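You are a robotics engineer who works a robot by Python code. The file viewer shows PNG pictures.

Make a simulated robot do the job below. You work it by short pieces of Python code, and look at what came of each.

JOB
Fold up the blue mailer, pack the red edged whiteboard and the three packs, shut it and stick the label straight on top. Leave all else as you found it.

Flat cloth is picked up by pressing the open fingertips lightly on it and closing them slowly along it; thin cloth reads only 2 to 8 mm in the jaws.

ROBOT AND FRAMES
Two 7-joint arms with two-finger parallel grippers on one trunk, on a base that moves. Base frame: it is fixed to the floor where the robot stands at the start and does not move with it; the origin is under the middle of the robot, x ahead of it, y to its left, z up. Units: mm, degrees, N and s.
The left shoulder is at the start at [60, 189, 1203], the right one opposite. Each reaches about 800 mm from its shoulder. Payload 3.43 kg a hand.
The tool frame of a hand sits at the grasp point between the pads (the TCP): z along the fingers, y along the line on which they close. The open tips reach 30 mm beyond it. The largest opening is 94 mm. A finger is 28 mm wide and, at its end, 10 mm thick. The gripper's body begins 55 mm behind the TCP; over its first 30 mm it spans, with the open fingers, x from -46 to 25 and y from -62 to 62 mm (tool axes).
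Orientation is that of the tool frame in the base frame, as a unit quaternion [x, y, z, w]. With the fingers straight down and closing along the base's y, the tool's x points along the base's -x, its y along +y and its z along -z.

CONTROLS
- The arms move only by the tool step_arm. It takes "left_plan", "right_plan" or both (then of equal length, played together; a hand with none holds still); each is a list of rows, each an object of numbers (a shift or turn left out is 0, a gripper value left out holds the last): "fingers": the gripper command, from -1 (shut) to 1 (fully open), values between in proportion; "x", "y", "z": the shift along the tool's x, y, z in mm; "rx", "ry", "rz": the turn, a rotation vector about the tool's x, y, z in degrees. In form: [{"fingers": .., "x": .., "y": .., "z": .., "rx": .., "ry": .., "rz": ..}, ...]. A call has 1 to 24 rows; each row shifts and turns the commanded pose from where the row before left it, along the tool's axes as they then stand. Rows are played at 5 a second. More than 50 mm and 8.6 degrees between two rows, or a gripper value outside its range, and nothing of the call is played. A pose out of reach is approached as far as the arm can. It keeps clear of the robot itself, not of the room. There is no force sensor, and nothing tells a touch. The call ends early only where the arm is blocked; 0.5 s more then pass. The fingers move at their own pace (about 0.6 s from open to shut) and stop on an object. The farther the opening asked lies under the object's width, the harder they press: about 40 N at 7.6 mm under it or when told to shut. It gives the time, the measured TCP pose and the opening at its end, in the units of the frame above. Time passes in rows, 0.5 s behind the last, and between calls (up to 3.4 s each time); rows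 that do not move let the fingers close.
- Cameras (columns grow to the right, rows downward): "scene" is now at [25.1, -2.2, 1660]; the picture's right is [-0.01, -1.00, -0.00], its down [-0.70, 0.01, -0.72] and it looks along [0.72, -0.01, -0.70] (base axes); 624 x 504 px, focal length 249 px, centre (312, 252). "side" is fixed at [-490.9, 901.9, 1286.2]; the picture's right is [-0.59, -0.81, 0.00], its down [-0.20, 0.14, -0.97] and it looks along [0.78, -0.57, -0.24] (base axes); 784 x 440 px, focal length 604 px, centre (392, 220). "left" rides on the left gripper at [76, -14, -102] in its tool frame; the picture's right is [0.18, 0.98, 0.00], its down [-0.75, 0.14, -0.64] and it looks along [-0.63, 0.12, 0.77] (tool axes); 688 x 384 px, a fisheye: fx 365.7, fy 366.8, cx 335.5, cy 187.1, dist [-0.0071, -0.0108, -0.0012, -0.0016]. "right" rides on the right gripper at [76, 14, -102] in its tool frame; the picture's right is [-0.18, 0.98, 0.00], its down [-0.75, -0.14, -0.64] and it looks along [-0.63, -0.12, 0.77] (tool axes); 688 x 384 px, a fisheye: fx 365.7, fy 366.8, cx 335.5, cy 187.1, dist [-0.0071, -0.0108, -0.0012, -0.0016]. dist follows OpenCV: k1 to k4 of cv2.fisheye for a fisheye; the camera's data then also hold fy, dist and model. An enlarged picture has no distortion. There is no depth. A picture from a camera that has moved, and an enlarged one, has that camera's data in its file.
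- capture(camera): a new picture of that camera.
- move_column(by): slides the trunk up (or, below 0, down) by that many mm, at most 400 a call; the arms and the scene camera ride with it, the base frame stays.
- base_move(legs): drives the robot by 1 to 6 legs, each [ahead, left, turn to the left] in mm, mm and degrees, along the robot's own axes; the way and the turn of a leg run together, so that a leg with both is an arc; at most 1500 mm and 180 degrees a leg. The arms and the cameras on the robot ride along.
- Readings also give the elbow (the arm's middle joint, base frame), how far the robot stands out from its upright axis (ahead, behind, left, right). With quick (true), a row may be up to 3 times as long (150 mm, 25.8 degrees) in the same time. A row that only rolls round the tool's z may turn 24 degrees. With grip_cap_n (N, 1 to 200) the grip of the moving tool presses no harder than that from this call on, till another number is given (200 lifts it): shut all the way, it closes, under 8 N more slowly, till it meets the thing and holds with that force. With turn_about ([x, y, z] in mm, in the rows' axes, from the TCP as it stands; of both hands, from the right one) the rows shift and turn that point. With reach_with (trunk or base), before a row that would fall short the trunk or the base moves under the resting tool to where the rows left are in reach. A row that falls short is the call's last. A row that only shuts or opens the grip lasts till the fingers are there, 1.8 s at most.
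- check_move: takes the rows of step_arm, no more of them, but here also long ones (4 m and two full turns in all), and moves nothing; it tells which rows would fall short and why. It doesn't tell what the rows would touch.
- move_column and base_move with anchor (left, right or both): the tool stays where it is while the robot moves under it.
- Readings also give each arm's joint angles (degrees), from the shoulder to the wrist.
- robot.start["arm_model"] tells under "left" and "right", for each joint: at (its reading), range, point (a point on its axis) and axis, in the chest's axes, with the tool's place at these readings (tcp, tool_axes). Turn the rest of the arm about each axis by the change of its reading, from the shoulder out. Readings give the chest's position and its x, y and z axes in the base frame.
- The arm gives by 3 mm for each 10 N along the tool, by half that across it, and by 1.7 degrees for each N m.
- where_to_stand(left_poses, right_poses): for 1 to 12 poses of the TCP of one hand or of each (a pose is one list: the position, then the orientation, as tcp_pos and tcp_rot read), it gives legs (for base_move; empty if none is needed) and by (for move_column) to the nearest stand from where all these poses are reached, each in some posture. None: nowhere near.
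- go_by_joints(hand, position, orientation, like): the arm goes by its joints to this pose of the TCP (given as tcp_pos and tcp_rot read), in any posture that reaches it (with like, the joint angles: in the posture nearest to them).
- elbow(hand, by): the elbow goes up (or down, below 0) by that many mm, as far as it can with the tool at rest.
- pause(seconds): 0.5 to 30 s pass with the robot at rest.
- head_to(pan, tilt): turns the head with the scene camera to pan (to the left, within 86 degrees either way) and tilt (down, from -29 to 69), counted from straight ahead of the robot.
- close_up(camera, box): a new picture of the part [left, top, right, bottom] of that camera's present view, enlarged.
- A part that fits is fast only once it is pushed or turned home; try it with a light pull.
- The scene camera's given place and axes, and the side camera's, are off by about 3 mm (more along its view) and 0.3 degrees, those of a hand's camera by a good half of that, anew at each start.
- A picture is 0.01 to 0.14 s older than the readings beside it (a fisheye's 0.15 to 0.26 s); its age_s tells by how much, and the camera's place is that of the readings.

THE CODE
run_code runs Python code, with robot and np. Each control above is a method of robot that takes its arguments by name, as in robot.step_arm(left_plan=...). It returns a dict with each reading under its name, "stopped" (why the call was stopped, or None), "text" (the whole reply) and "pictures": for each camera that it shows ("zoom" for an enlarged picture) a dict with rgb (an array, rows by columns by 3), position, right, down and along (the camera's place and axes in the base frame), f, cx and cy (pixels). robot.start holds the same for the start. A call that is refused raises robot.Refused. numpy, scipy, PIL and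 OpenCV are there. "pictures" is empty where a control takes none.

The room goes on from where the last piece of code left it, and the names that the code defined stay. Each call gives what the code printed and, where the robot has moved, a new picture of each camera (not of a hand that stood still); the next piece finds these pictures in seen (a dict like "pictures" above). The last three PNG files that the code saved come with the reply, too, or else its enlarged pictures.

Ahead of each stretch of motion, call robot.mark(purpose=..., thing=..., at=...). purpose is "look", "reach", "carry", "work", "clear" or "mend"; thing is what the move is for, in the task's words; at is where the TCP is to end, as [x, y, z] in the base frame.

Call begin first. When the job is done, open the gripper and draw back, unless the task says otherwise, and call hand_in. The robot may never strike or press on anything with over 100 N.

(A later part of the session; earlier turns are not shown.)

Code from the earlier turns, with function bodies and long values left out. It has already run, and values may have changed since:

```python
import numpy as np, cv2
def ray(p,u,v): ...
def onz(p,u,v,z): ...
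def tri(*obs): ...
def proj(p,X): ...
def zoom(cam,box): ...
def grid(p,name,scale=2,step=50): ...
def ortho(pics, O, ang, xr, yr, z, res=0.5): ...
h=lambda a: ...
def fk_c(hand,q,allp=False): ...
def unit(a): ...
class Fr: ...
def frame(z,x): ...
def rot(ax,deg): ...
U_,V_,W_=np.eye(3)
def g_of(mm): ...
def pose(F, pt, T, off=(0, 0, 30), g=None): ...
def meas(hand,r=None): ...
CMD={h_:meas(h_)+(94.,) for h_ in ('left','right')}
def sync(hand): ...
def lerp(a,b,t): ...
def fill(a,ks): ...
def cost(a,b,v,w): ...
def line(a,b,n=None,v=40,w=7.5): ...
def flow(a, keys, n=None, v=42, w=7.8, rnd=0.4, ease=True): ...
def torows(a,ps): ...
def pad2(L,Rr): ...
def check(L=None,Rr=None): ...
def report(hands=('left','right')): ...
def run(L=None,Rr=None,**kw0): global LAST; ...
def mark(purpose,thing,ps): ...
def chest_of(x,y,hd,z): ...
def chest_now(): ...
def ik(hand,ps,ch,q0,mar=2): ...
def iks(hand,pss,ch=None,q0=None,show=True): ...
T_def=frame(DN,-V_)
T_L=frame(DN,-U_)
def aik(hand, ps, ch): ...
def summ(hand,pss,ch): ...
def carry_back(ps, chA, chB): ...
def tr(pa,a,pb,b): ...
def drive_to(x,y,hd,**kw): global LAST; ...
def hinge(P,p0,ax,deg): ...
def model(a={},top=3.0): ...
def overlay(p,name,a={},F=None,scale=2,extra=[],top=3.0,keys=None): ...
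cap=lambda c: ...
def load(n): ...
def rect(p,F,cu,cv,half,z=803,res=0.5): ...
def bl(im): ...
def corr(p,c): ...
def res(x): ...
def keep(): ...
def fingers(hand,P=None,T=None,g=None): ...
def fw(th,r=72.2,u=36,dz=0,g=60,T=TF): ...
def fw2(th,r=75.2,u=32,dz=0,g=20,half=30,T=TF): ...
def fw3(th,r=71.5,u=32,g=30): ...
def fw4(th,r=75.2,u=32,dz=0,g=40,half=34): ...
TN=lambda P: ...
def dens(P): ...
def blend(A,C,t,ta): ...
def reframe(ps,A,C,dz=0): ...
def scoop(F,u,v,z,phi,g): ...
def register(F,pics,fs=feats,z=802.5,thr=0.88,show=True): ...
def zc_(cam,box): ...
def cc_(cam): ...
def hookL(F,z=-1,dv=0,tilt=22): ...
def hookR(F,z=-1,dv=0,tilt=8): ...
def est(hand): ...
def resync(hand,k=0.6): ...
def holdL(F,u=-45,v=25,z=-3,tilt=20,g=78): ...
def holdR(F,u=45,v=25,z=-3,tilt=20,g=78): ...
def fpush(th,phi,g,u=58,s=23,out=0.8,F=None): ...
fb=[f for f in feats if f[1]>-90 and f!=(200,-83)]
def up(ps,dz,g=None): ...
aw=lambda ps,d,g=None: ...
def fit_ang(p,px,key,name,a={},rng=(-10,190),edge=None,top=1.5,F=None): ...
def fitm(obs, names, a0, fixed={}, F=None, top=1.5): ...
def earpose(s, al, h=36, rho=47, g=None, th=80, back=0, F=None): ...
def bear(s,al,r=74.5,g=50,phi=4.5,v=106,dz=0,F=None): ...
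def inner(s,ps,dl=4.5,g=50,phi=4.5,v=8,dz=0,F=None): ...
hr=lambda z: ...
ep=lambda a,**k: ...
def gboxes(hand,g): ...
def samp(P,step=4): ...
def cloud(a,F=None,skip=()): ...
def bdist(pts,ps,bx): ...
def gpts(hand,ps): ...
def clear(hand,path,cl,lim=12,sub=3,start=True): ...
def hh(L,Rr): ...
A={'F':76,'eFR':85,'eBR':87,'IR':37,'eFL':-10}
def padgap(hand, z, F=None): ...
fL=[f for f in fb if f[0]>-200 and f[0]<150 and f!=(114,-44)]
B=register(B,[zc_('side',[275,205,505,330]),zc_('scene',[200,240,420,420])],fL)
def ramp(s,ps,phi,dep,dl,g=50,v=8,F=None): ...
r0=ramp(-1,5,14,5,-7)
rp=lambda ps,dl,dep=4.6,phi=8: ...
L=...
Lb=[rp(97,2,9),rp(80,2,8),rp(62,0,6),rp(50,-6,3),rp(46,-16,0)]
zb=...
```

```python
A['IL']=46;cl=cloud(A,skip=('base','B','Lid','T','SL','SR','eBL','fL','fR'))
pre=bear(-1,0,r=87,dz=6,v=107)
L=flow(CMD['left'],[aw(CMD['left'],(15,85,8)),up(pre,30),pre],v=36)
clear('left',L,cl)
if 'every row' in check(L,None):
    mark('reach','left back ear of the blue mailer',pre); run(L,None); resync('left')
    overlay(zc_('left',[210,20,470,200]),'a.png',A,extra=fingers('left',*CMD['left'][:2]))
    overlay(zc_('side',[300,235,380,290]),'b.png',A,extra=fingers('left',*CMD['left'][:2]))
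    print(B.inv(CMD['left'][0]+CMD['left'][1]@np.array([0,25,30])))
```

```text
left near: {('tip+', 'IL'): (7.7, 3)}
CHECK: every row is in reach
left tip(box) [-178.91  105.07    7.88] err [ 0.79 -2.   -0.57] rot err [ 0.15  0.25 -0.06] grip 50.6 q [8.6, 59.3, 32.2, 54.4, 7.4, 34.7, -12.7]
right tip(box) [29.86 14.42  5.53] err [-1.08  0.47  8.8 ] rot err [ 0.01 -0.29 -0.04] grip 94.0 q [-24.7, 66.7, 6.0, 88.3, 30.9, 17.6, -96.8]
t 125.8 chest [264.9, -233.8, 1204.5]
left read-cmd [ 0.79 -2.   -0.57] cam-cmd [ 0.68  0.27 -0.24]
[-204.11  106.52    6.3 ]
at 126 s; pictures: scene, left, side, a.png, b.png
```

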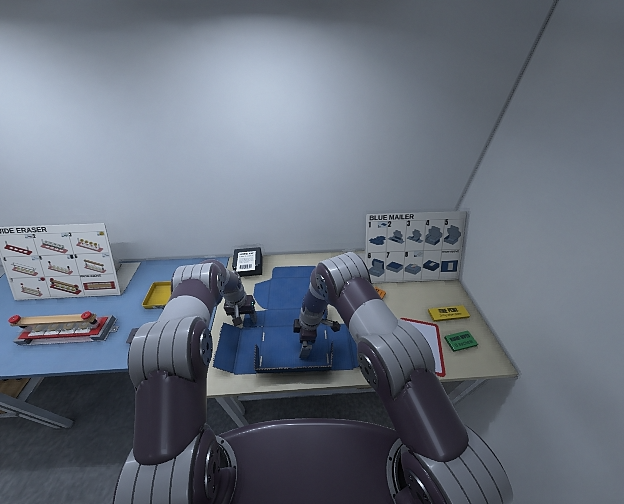

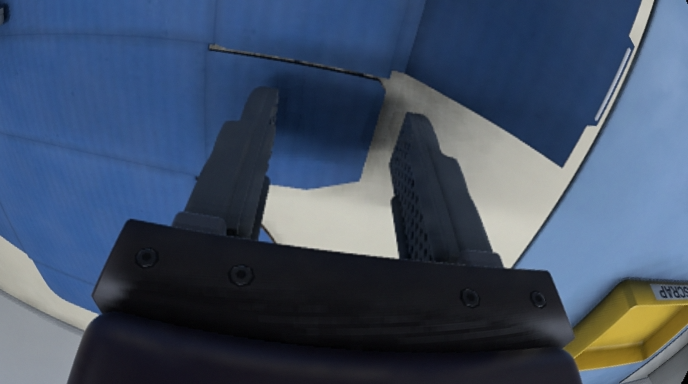

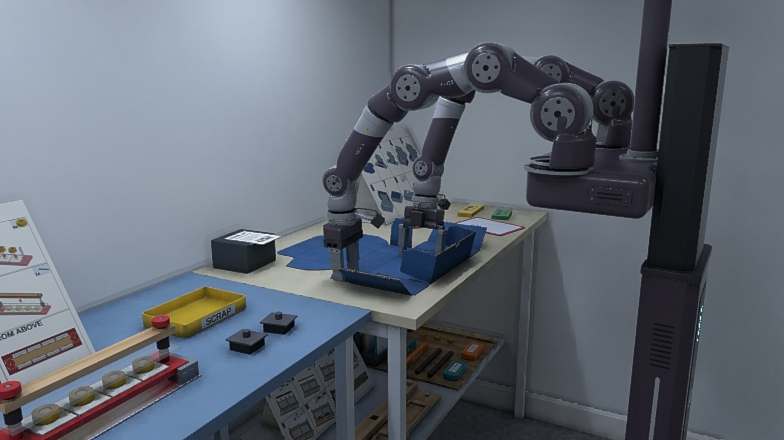

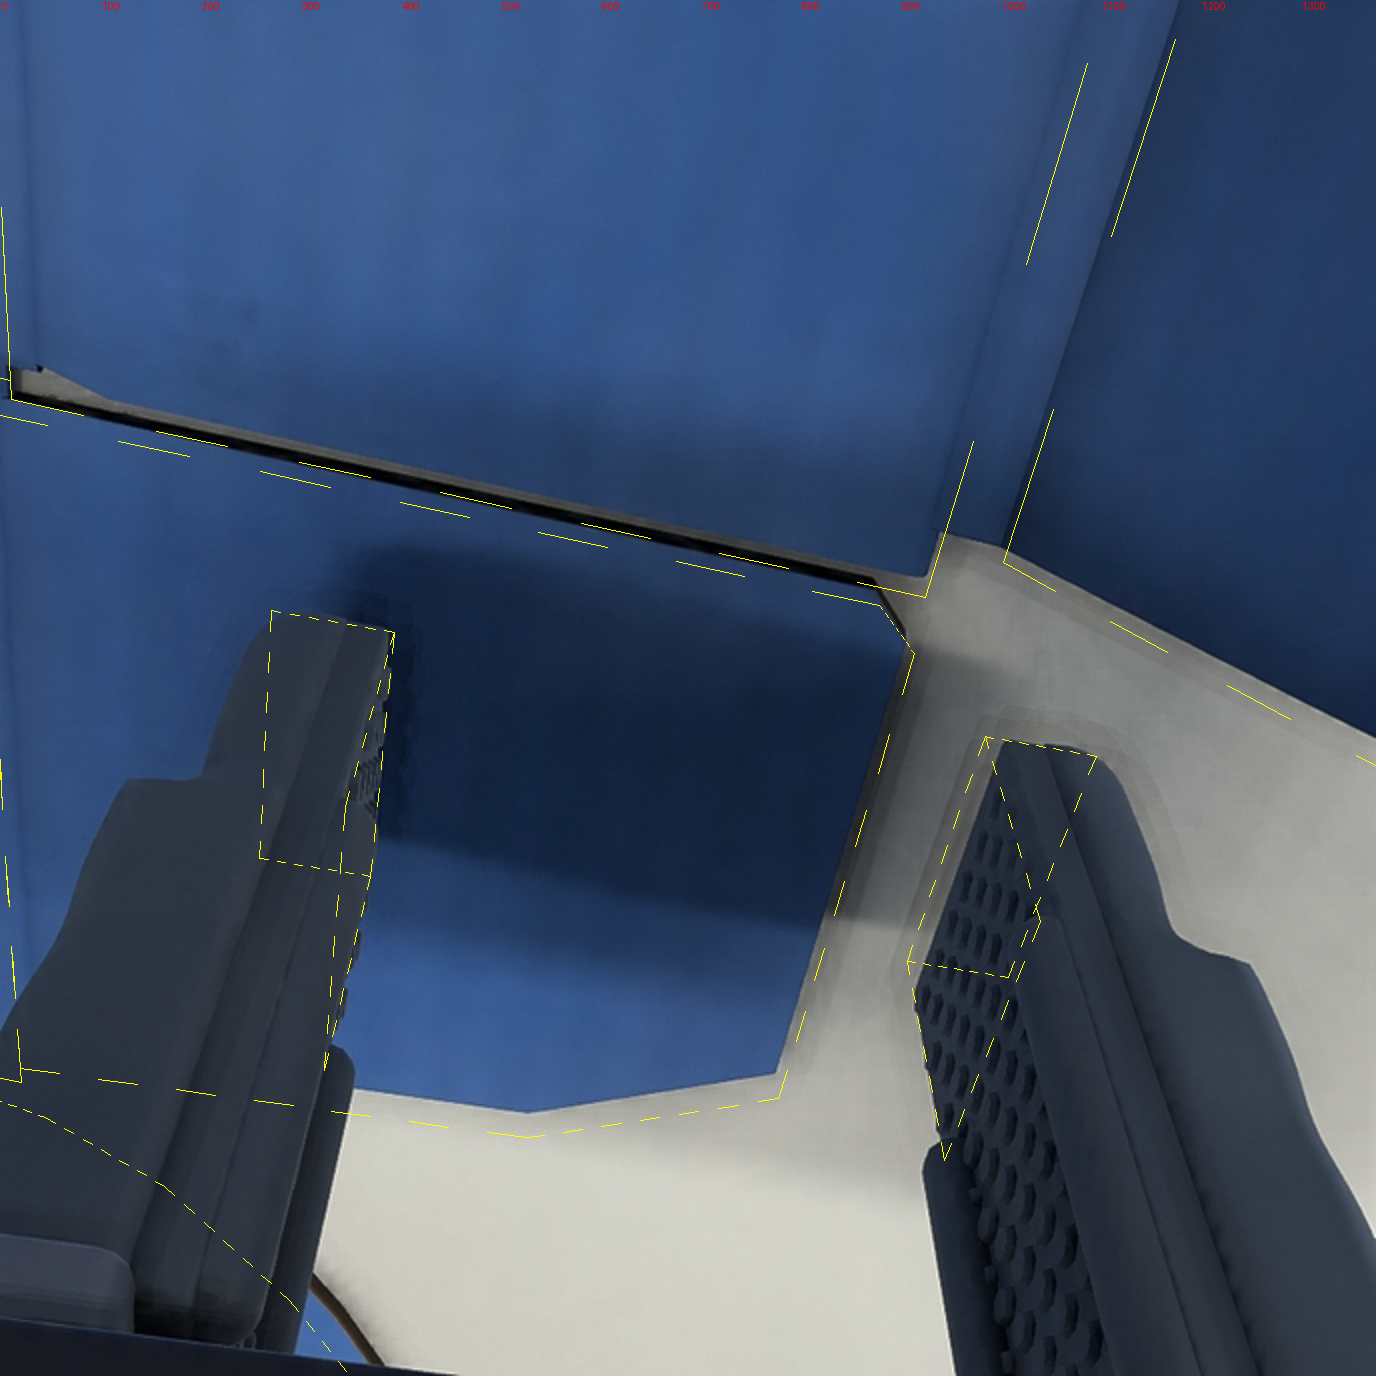

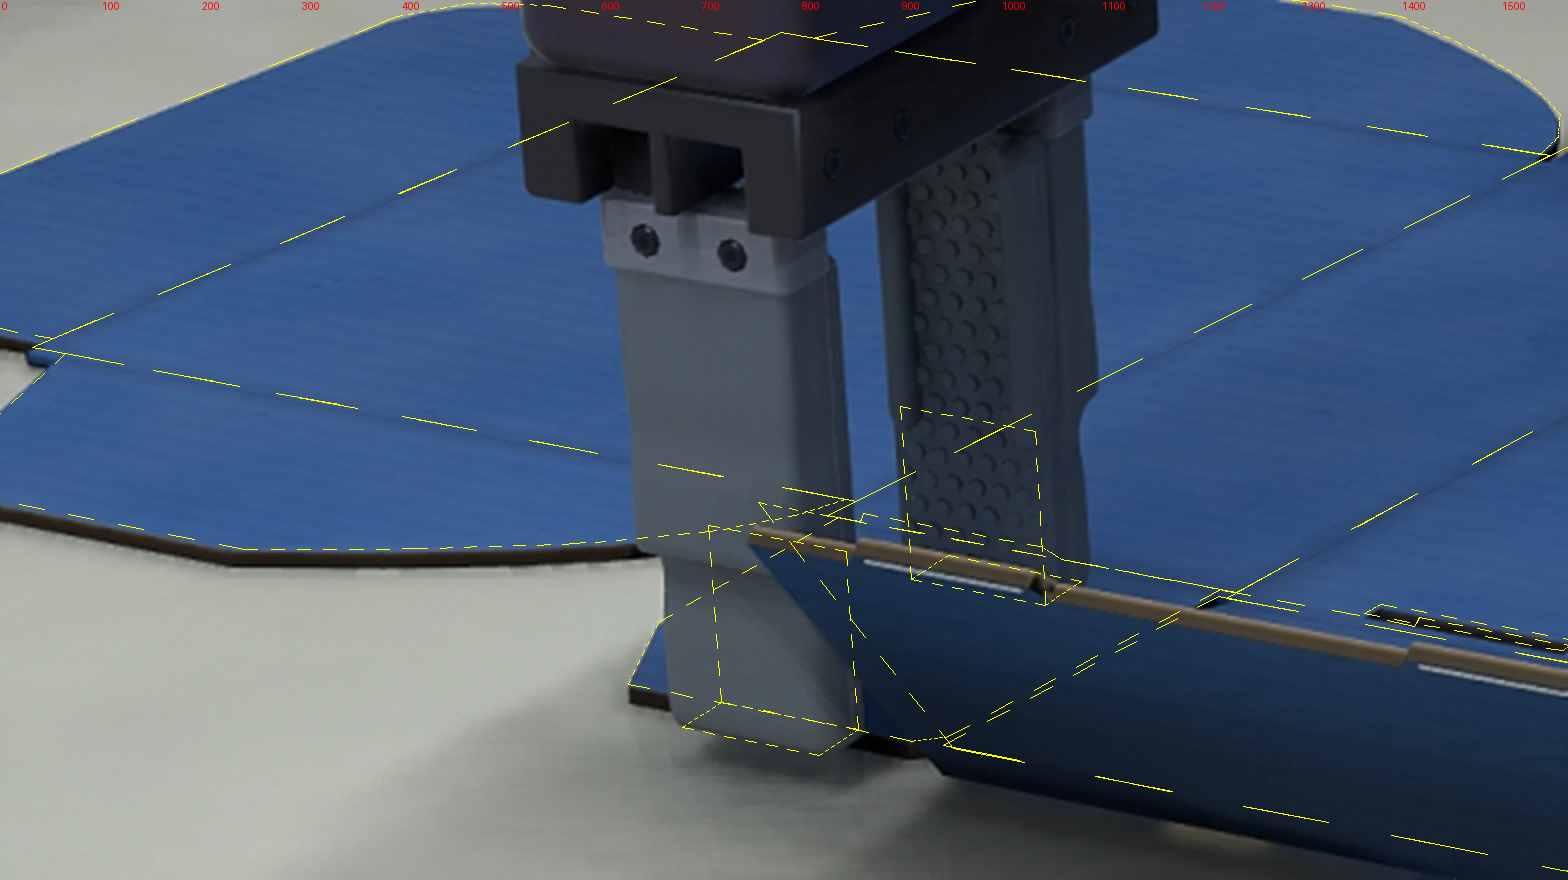

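```python
be=lambda a,r=73.3,**k:bear(-1,a,r=r,**{'v':107,**k})
L=[be(0,83,dz=-1.4),be(0,78,dz=-2.3),be(0,dz=-2.3),be(0,dz=-1.8)]+[be(a) for a in (1.2,4.5,10,18,28,39,50,61,70)]
if 'every row' in check(L,None):
    mark('work','left back ear of the blue mailer',L[-1]); run(L,None)
```

```text
CHECK: every row is in reach
left tip(box) [-120.52  106.5    77.07] err [-1.57 -0.62  5.09] rot err [ 0.24  0.7  -0.05] grip 50.8 q [1.2, 48.0, 32.4, 61.6, 6.3, 38.0, -4.2]
right tip(box) [30.19 14.63  5.53] err [-0.74  0.76  8.8 ] rot err [-0.16 -0.26 -0.12] grip 94.0 q [-24.7, 66.9, 5.9, 88.1, 30.7, 17.7, -96.5]
t 128.8 chest [264.4, -234.3, 1204.5]
at 129 s; pictures: scene, left, side
```

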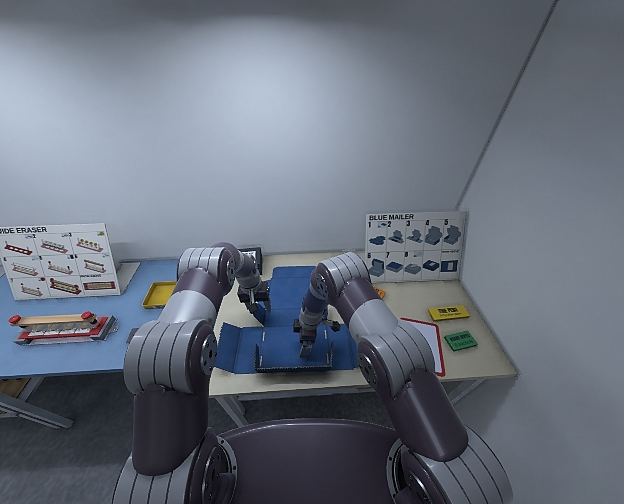

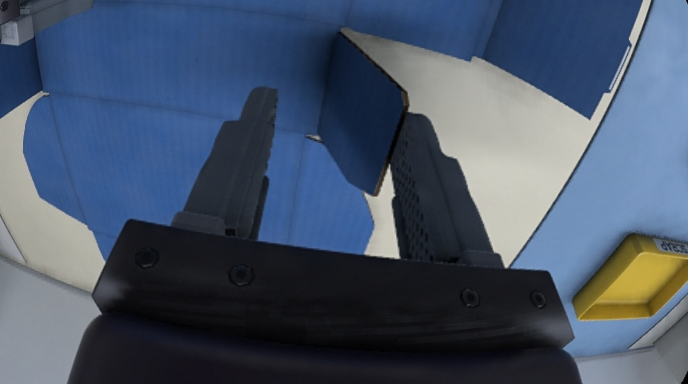

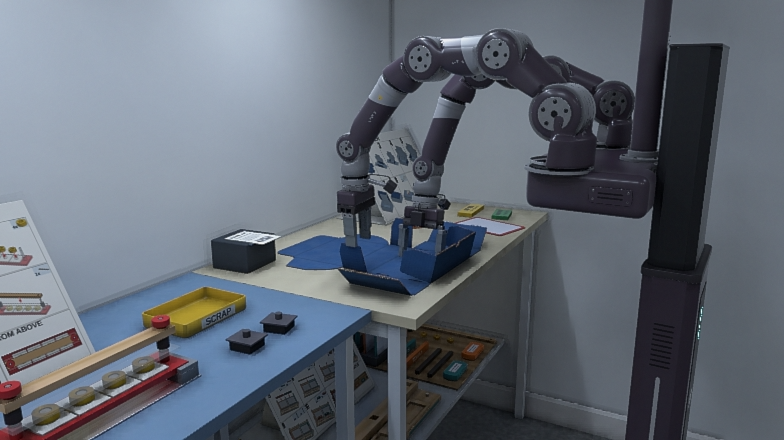

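```python
seq=[(80,74.5,50,4.5,107),(92,74.5,50,4.5,107),(104,74,50,4.5,107),(117,72,50,5,108),(130,68,44,6,110),(143,64,36,8,113),(154,61,32,10,115),(163,60,32,10,116),(168,60,32,10,116)]
L=[bear(-1,a,r=r,g=g,phi=p,v=v) for a,r,g,p,v in seq]
def earhold(th,pitch,g,a=42,b=60,du=0,dz=0,F=None):
    F=F or B;t=np.radians(th)
    return pose(F,(-117.5+du,83.5+a*np.cos(t)-b*np.sin(t),1.5+a*np.sin(t)+b*np.cos(t)+dz),rot(U_,pitch)@T_def,off=(0,0,15),g=g)
Lb=[bear(-1,a,r=r,g=g,phi=p,v=v) for a,r,g,p,v in [(160,60,32,10,116),(140,60,34,9,117),(117,58,34,6,119),(96,54,32,3,122)]]+[earhold(0,0,26,du=-2),earhold(0,0,24,du=-2)]
hh(L+Lb,None)
if 'every row' in check(L+Lb,None):
    mark('work','left back ear of the blue mailer',L[-1]); run(L+Lb,None)
    overlay(cc_('left'),'a.png',{**A,'eBL':87},top=1.5)
    overlay(zc_('side',[290,195,470,325]),'b.png',{**A,'eBL':87},top=1.5,keys=['eBL','eBR'])
```

```text
hand-hand min 34 at 8
CHECK: every row is in reach
left tip(box) [-121.24  125.4    46.7 ] err [-1.65  0.    0.2 ] rot err [-0.2   0.16  0.02] grip 23.8 q [-0.6, 57.2, 28.4, 54.6, -0.2, 39.9, 2.7]
right tip(box) [30.19 14.63  5.53] err [-0.74  0.76  8.8 ] rot err [-0.16 -0.26 -0.12] grip 94.0 q [-24.7, 66.7, 6.0, 88.2, 30.9, 17.6, -96.7]
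t 132.7 chest [263.8, -234.2, 1204.6]
at 133 s; pictures: scene, left, side, a.png, b.png
```

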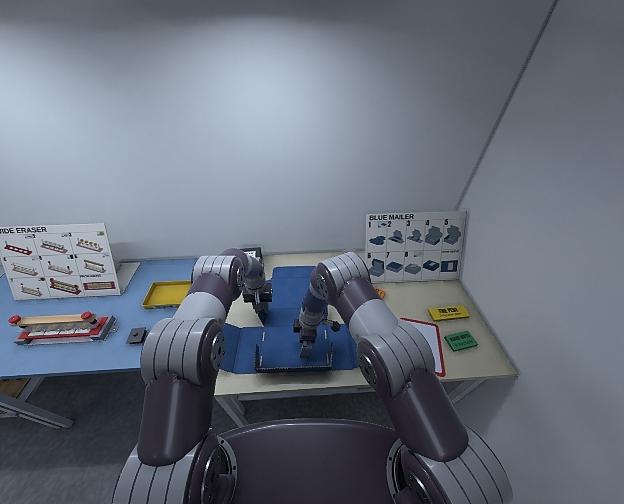

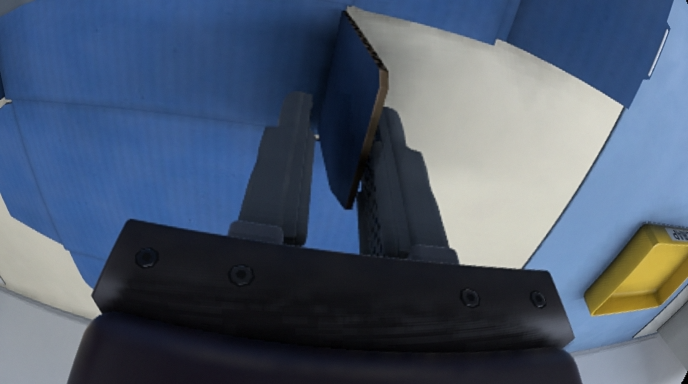

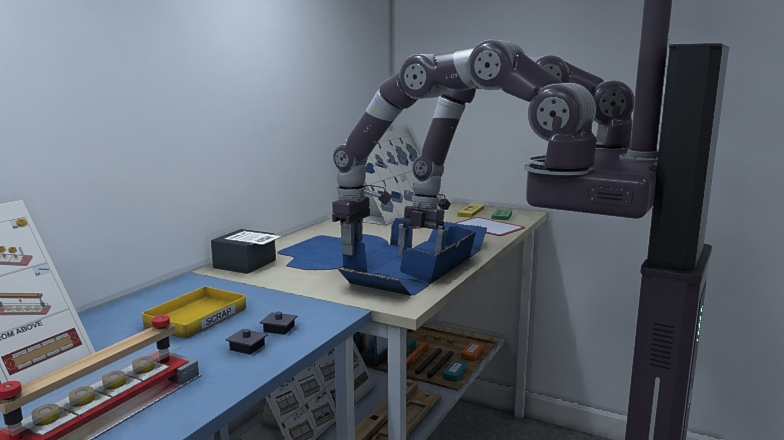

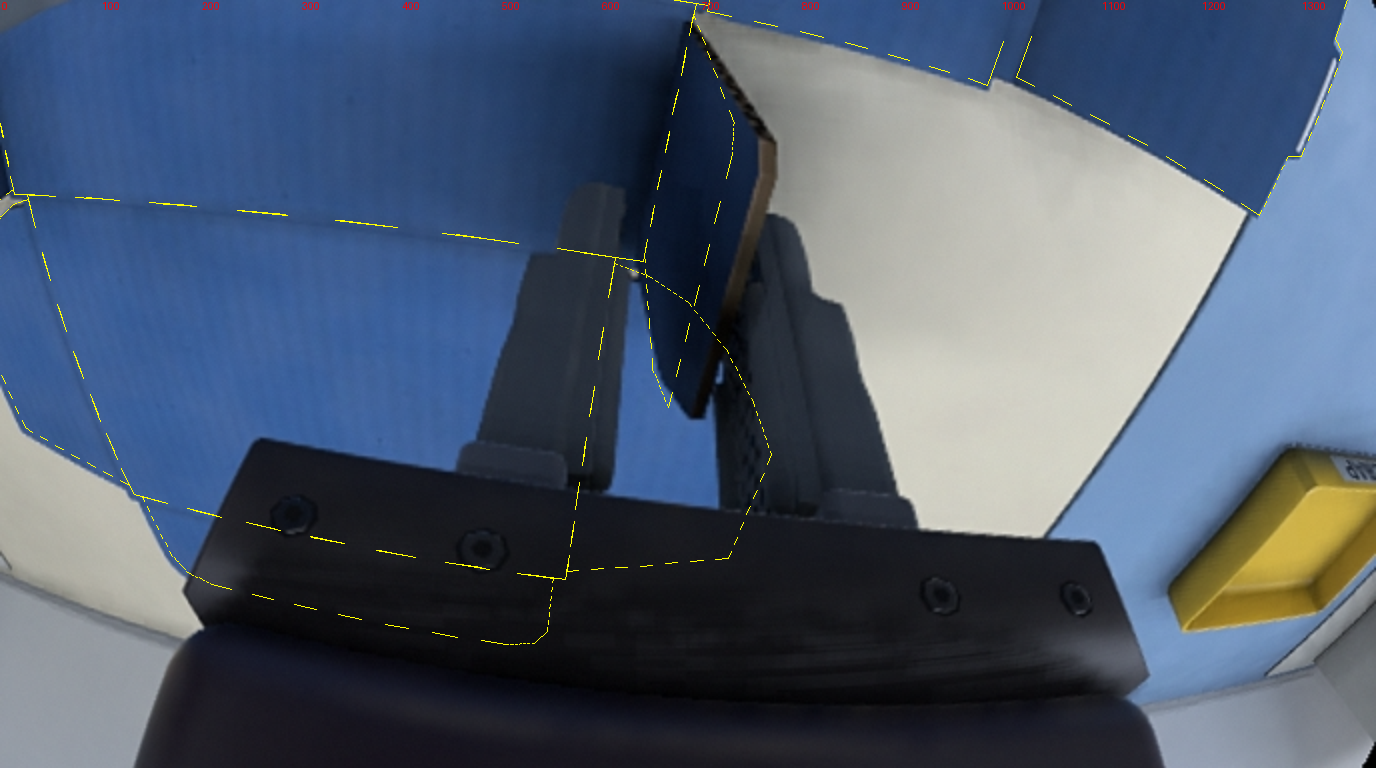

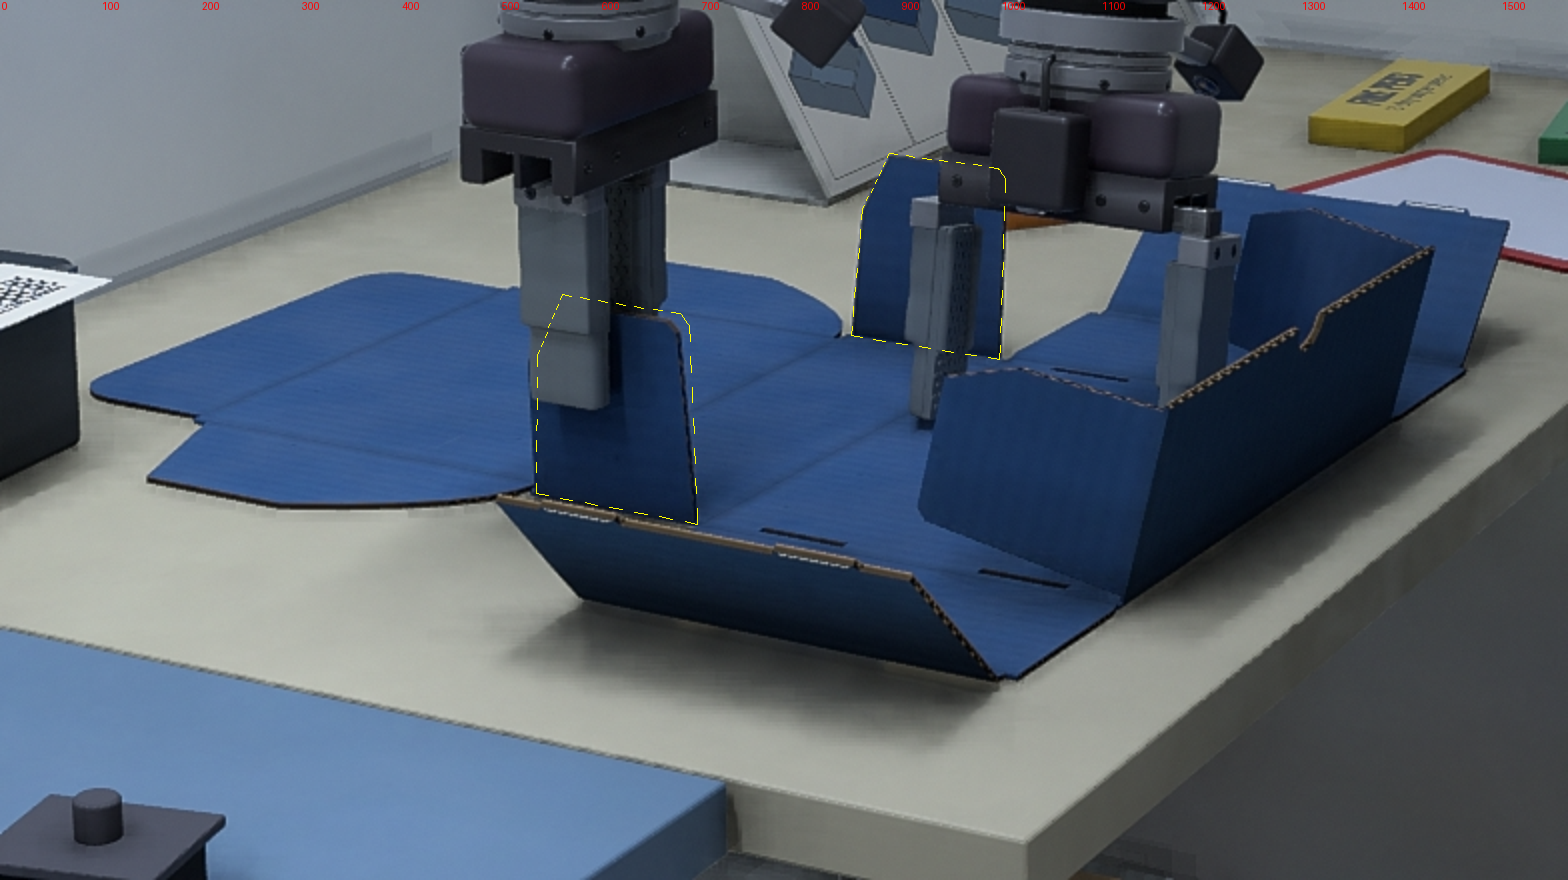

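```python
resync('left',0.5)
A['eBL']=83
ths=[3,9,18,29,41,53,65,76,84,89]
L=[earhold(t,20*t/89,0,a=42-3*t/89,b=60+3*t/89) for t in ths]
for t,ps in list(zip(ths,L))[3::2]+[(89,L[-1])]:
    cl=cloud({**A,'B':t,'eBL':90},skip=('base','SL','SR','eBL'))
    print(t,end=' ');clear('left',[ps,ps],cl,lim=15,sub=1,start=False);clear('right',[CMD['right']],cl,lim=15,sub=1)
hh(L,None)
L0=[earhold(0,0,8),earhold(0,0,0)]
t=check(L0+L,None)
```

```text
left read-cmd [-1.65  0.    0.2 ] cam-cmd [-0.58  1.35  1.38]
29 left near: {}
right near: {('tip-', 'B'): (11.1, 0)}
53 left near: {}
right near: {('tip-', 'B'): (11.1, 0)}
76 left near: {}
right near: {('tip-', 'B'): (11.1, 0), ('fin-', 'B'): (11.0, 0)}
89 left near: {('fin+', 'eFL'): (11.8, 0), ('fin-', 'eFL'): (12.9, 0)}
right near: {('tip-', 'B'): (11.1, 0), ('fin-', 'B'): (6.5, 0), ('body', 'B'): (7.4, 0), ('fin-', 'Lid'): (7.4, 0), ('body', 'Lid'): (7.4, 0)}
89 left near: {('fin+', 'eFL'): (11.8, 0), ('fin-', 'eFL'): (12.9, 0)}
right near: {('tip-', 'B'): (11.1, 0), ('fin-', 'B'): (6.5, 0), ('body', 'B'): (7.4, 0), ('fin-', 'Lid'): (7.4, 0), ('body', 'Lid'): (7.4, 0)}
hand-hand min 67 at 9
CHECK: every row is in reach
at 133 s; pictures: scene, side
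```

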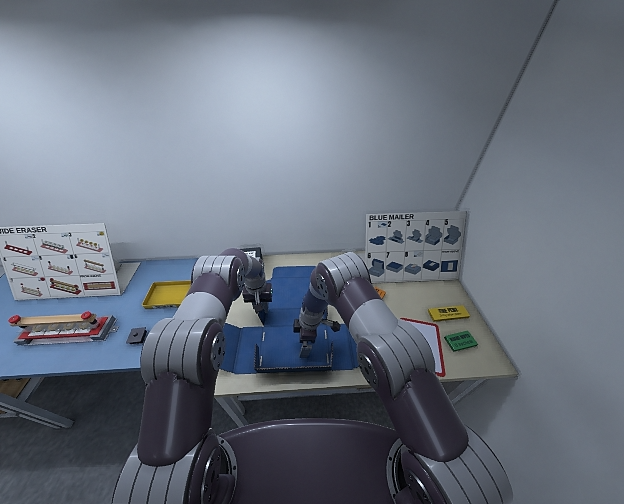

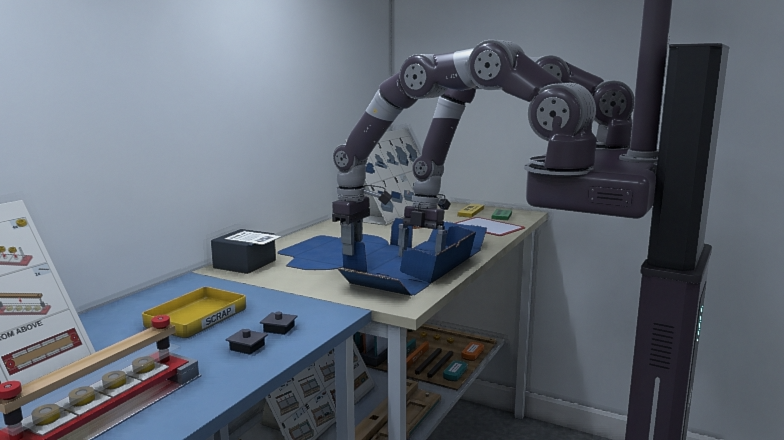

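```python
mark('work','back wall of the blue mailer',L[-1])
run([earhold(0,0,0,du=-0.5),earhold(0,0,0)]+L[:6],None,grip_cap_n=15)
overlay(zc_('side',[270,150,500,325]),'b.png',{**A,'B':53,'eBL':90},top=1.5)
```

```text
left tip(box) [-118.31   66.92   59.84] err [-0.82  4.61  3.52] rot err [ 1.69 -0.17  0.65] grip 2.9 q [-1.7, 31.5, 50.9, 75.3, -5.8, 8.8, 10.1]
right tip(box) [28.92 12.8   5.14] err [-1.96 -0.99  8.4 ] rot err [-0.13 -0.16  0.96] grip 93.4 q [-24.7, 67.3, 4.7, 89.2, 31.0, 17.7, -97.8]
t 134.8 chest [264.6, -234.3, 1203.1]
at 135 s; pictures: scene, left, side, b.png
```

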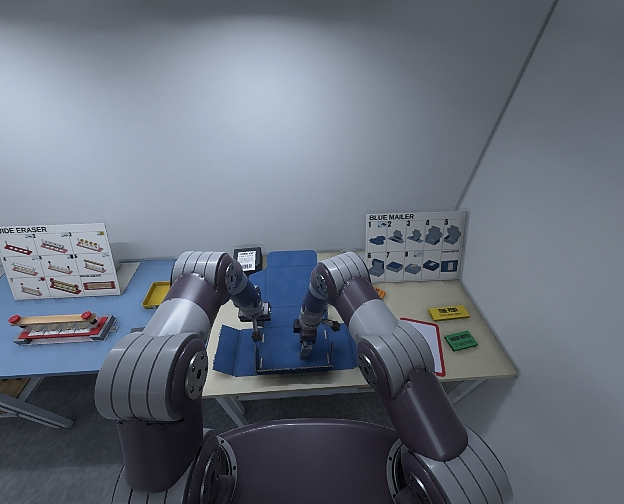

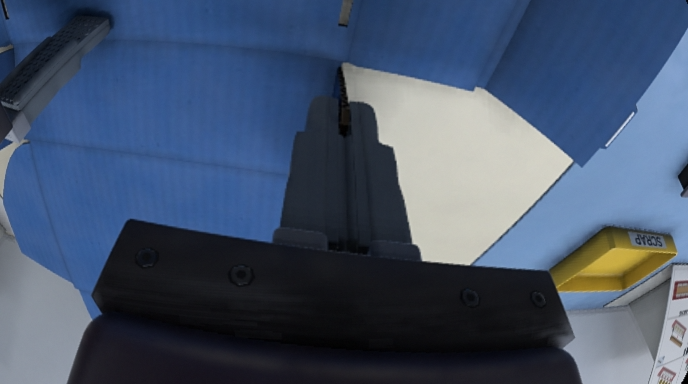

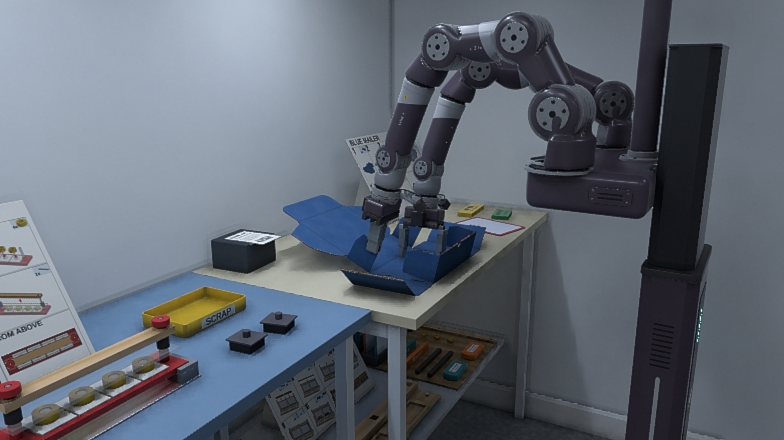

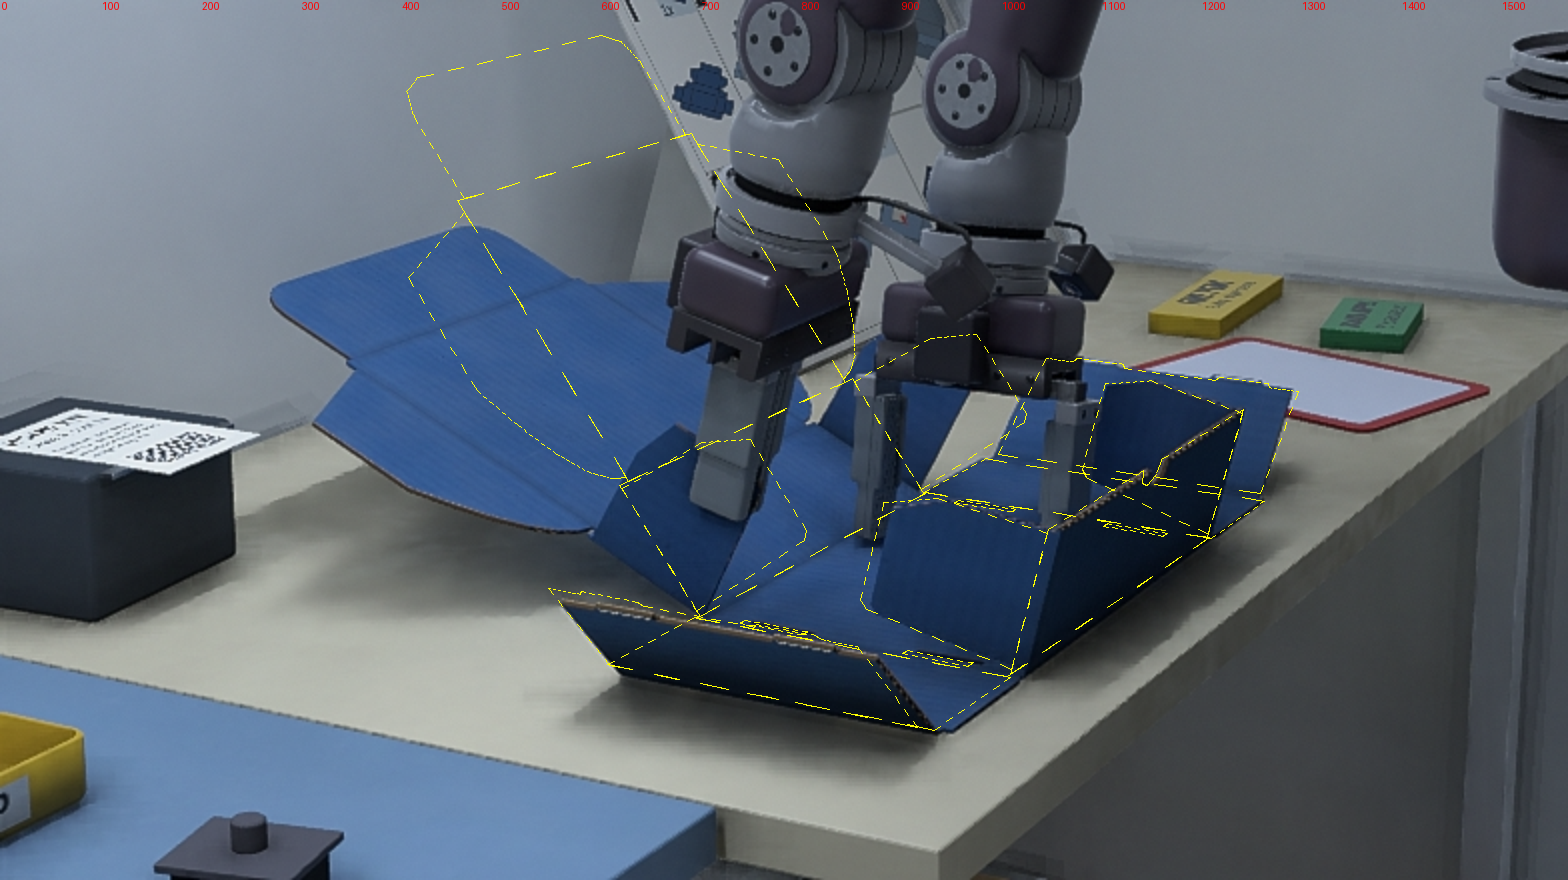

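```python
e2=lambda t,g:earhold(t,20*t/89,g,a=42-3*t/89,b=60+3*t/89)
L1=[e2(47,0),e2(39,0),e2(34,0),e2(34,30)]
hov=pose(B,(-123,160,104),T_L,off=(0,35,30),g=70)
L2=flow(L1[-1],[up(e2(34,40),45),hov],v=36)
if 'every row' in check(L1+L2,None):
    mark('mend','back wall of the blue mailer',hov); run(L1+L2,None,grip_cap_n=200); resync('left',0.5)
    zs=zc_('scene',[200,240,420,420]);zd=zc_('side',[275,205,505,330])
    fc=[(114,44),(-114,44),(-114,-44),(114,-44),(200,83),(-200,83),(-200,-83),(200,-83)]
    overlay(zs,'a.png',{**A,'B':6},top=1.5);overlay(zd,'b.png',{**A,'B':6},top=1.5)
```

```text
CHECK: every row is in reach
left tip(box) [-122.22  123.97  104.  ] err [ 0.75 -0.98  0.  ] rot err [-0.1  -0.06 -0.04] grip 70.1 q [-0.3, 47.3, 31.3, 57.1, 0.1, 44.3, -87.6]
right tip(box) [29.82 14.15  4.94] err [-1.07  0.25  8.2 ] rot err [-0.02 -0.19  0.38] grip 93.8 q [-24.7, 67.3, 4.6, 89.1, 31.0, 17.7, -97.3]
t 139.2 chest [264.7, -234.4, 1203.0]
left read-cmd [ 0.75 -0.98  0.  ] cam-cmd [ 0.73 -0.11 -0.64]
at 139 s; pictures: scene, left, side, a.png, b.png
```

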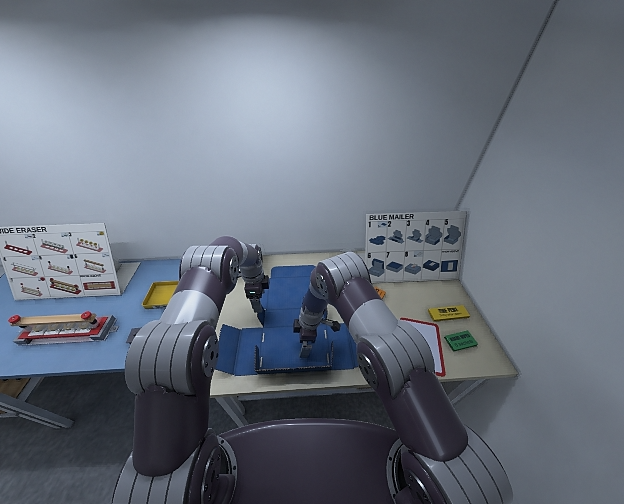

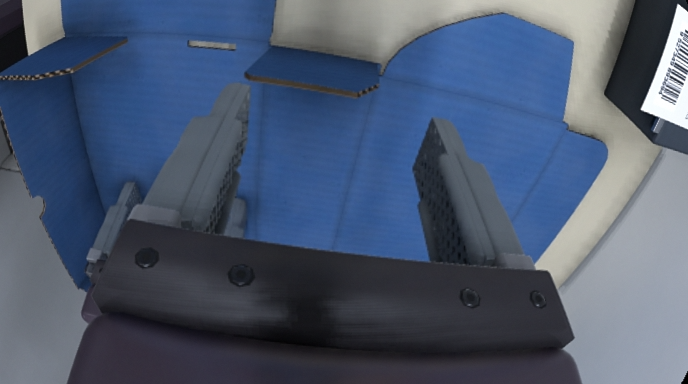

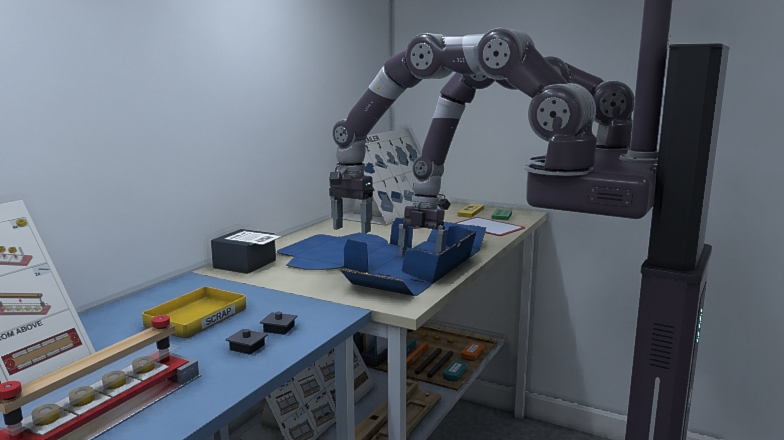

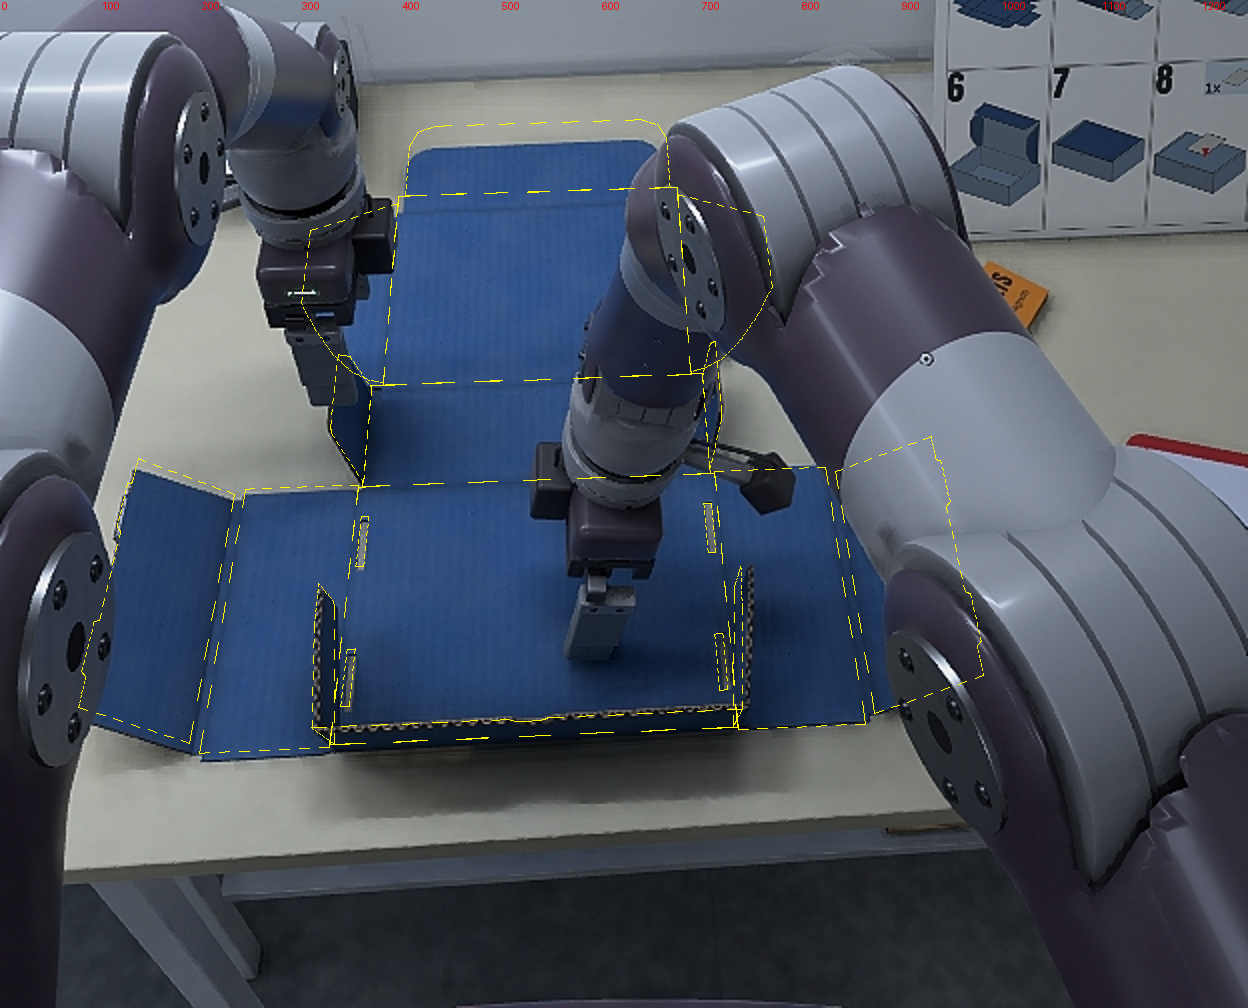

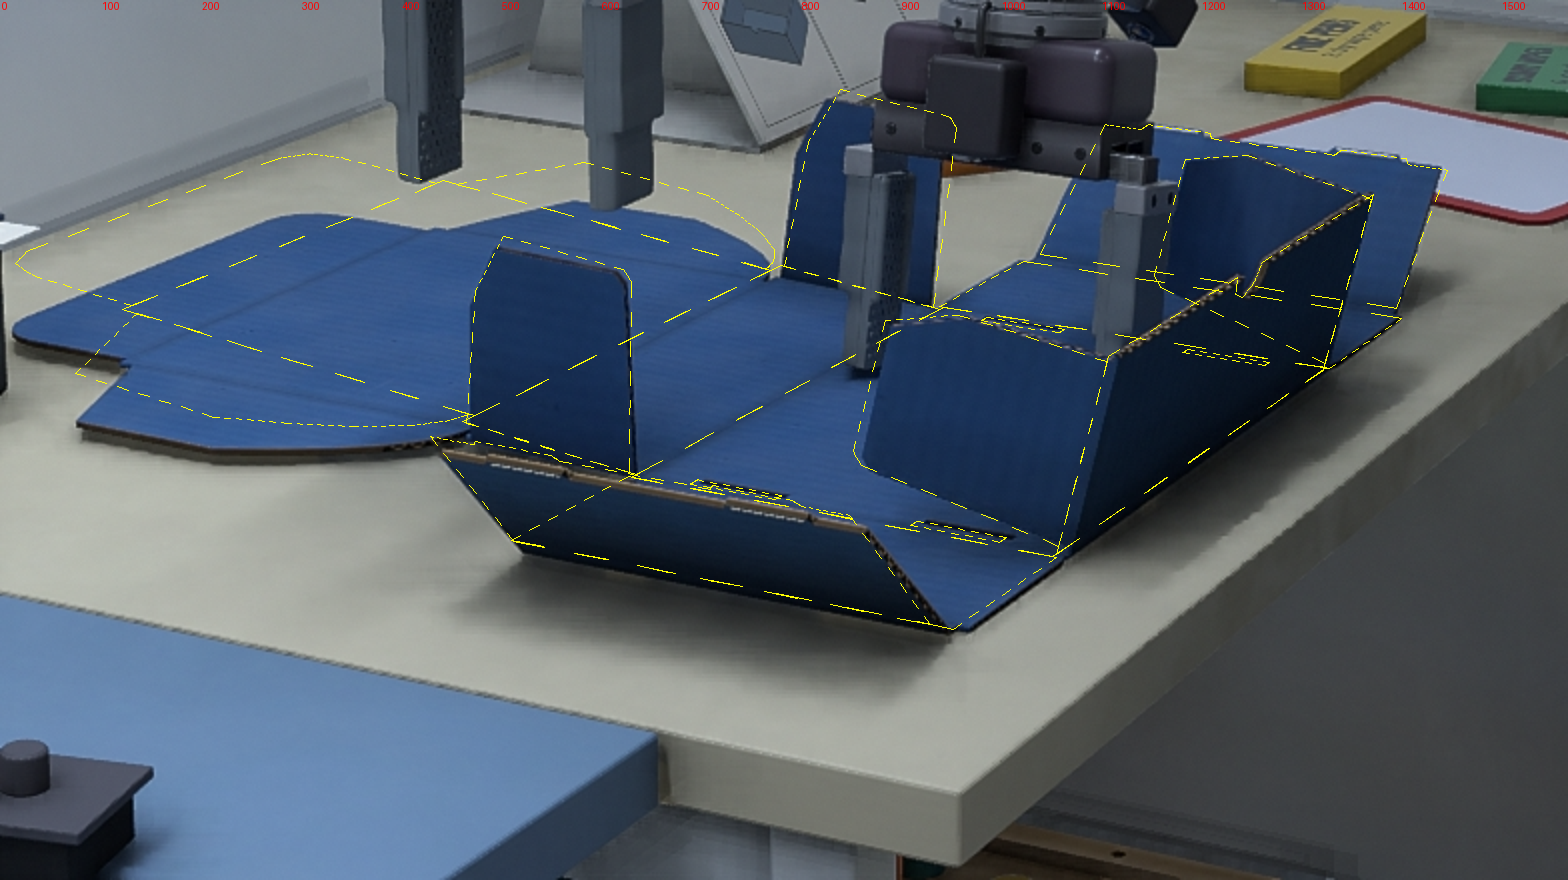

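```python
zS=zc_('scene',[200,240,420,420]); zD=zc_('side',[275,205,505,330]); cL=cc_('left'); cR=cc_('right')
overlay(zS,'s.png',A,top=1.5); overlay(zD,'d.png',A,top=1.5); overlay(cL,'l.png',A,top=1.5)
print(zS['rgb'].shape,zD['rgb'].shape)
```

```text
(504, 624, 3) (440, 784, 3)
at 139 s; pictures: s.png, d.png, l.png
```

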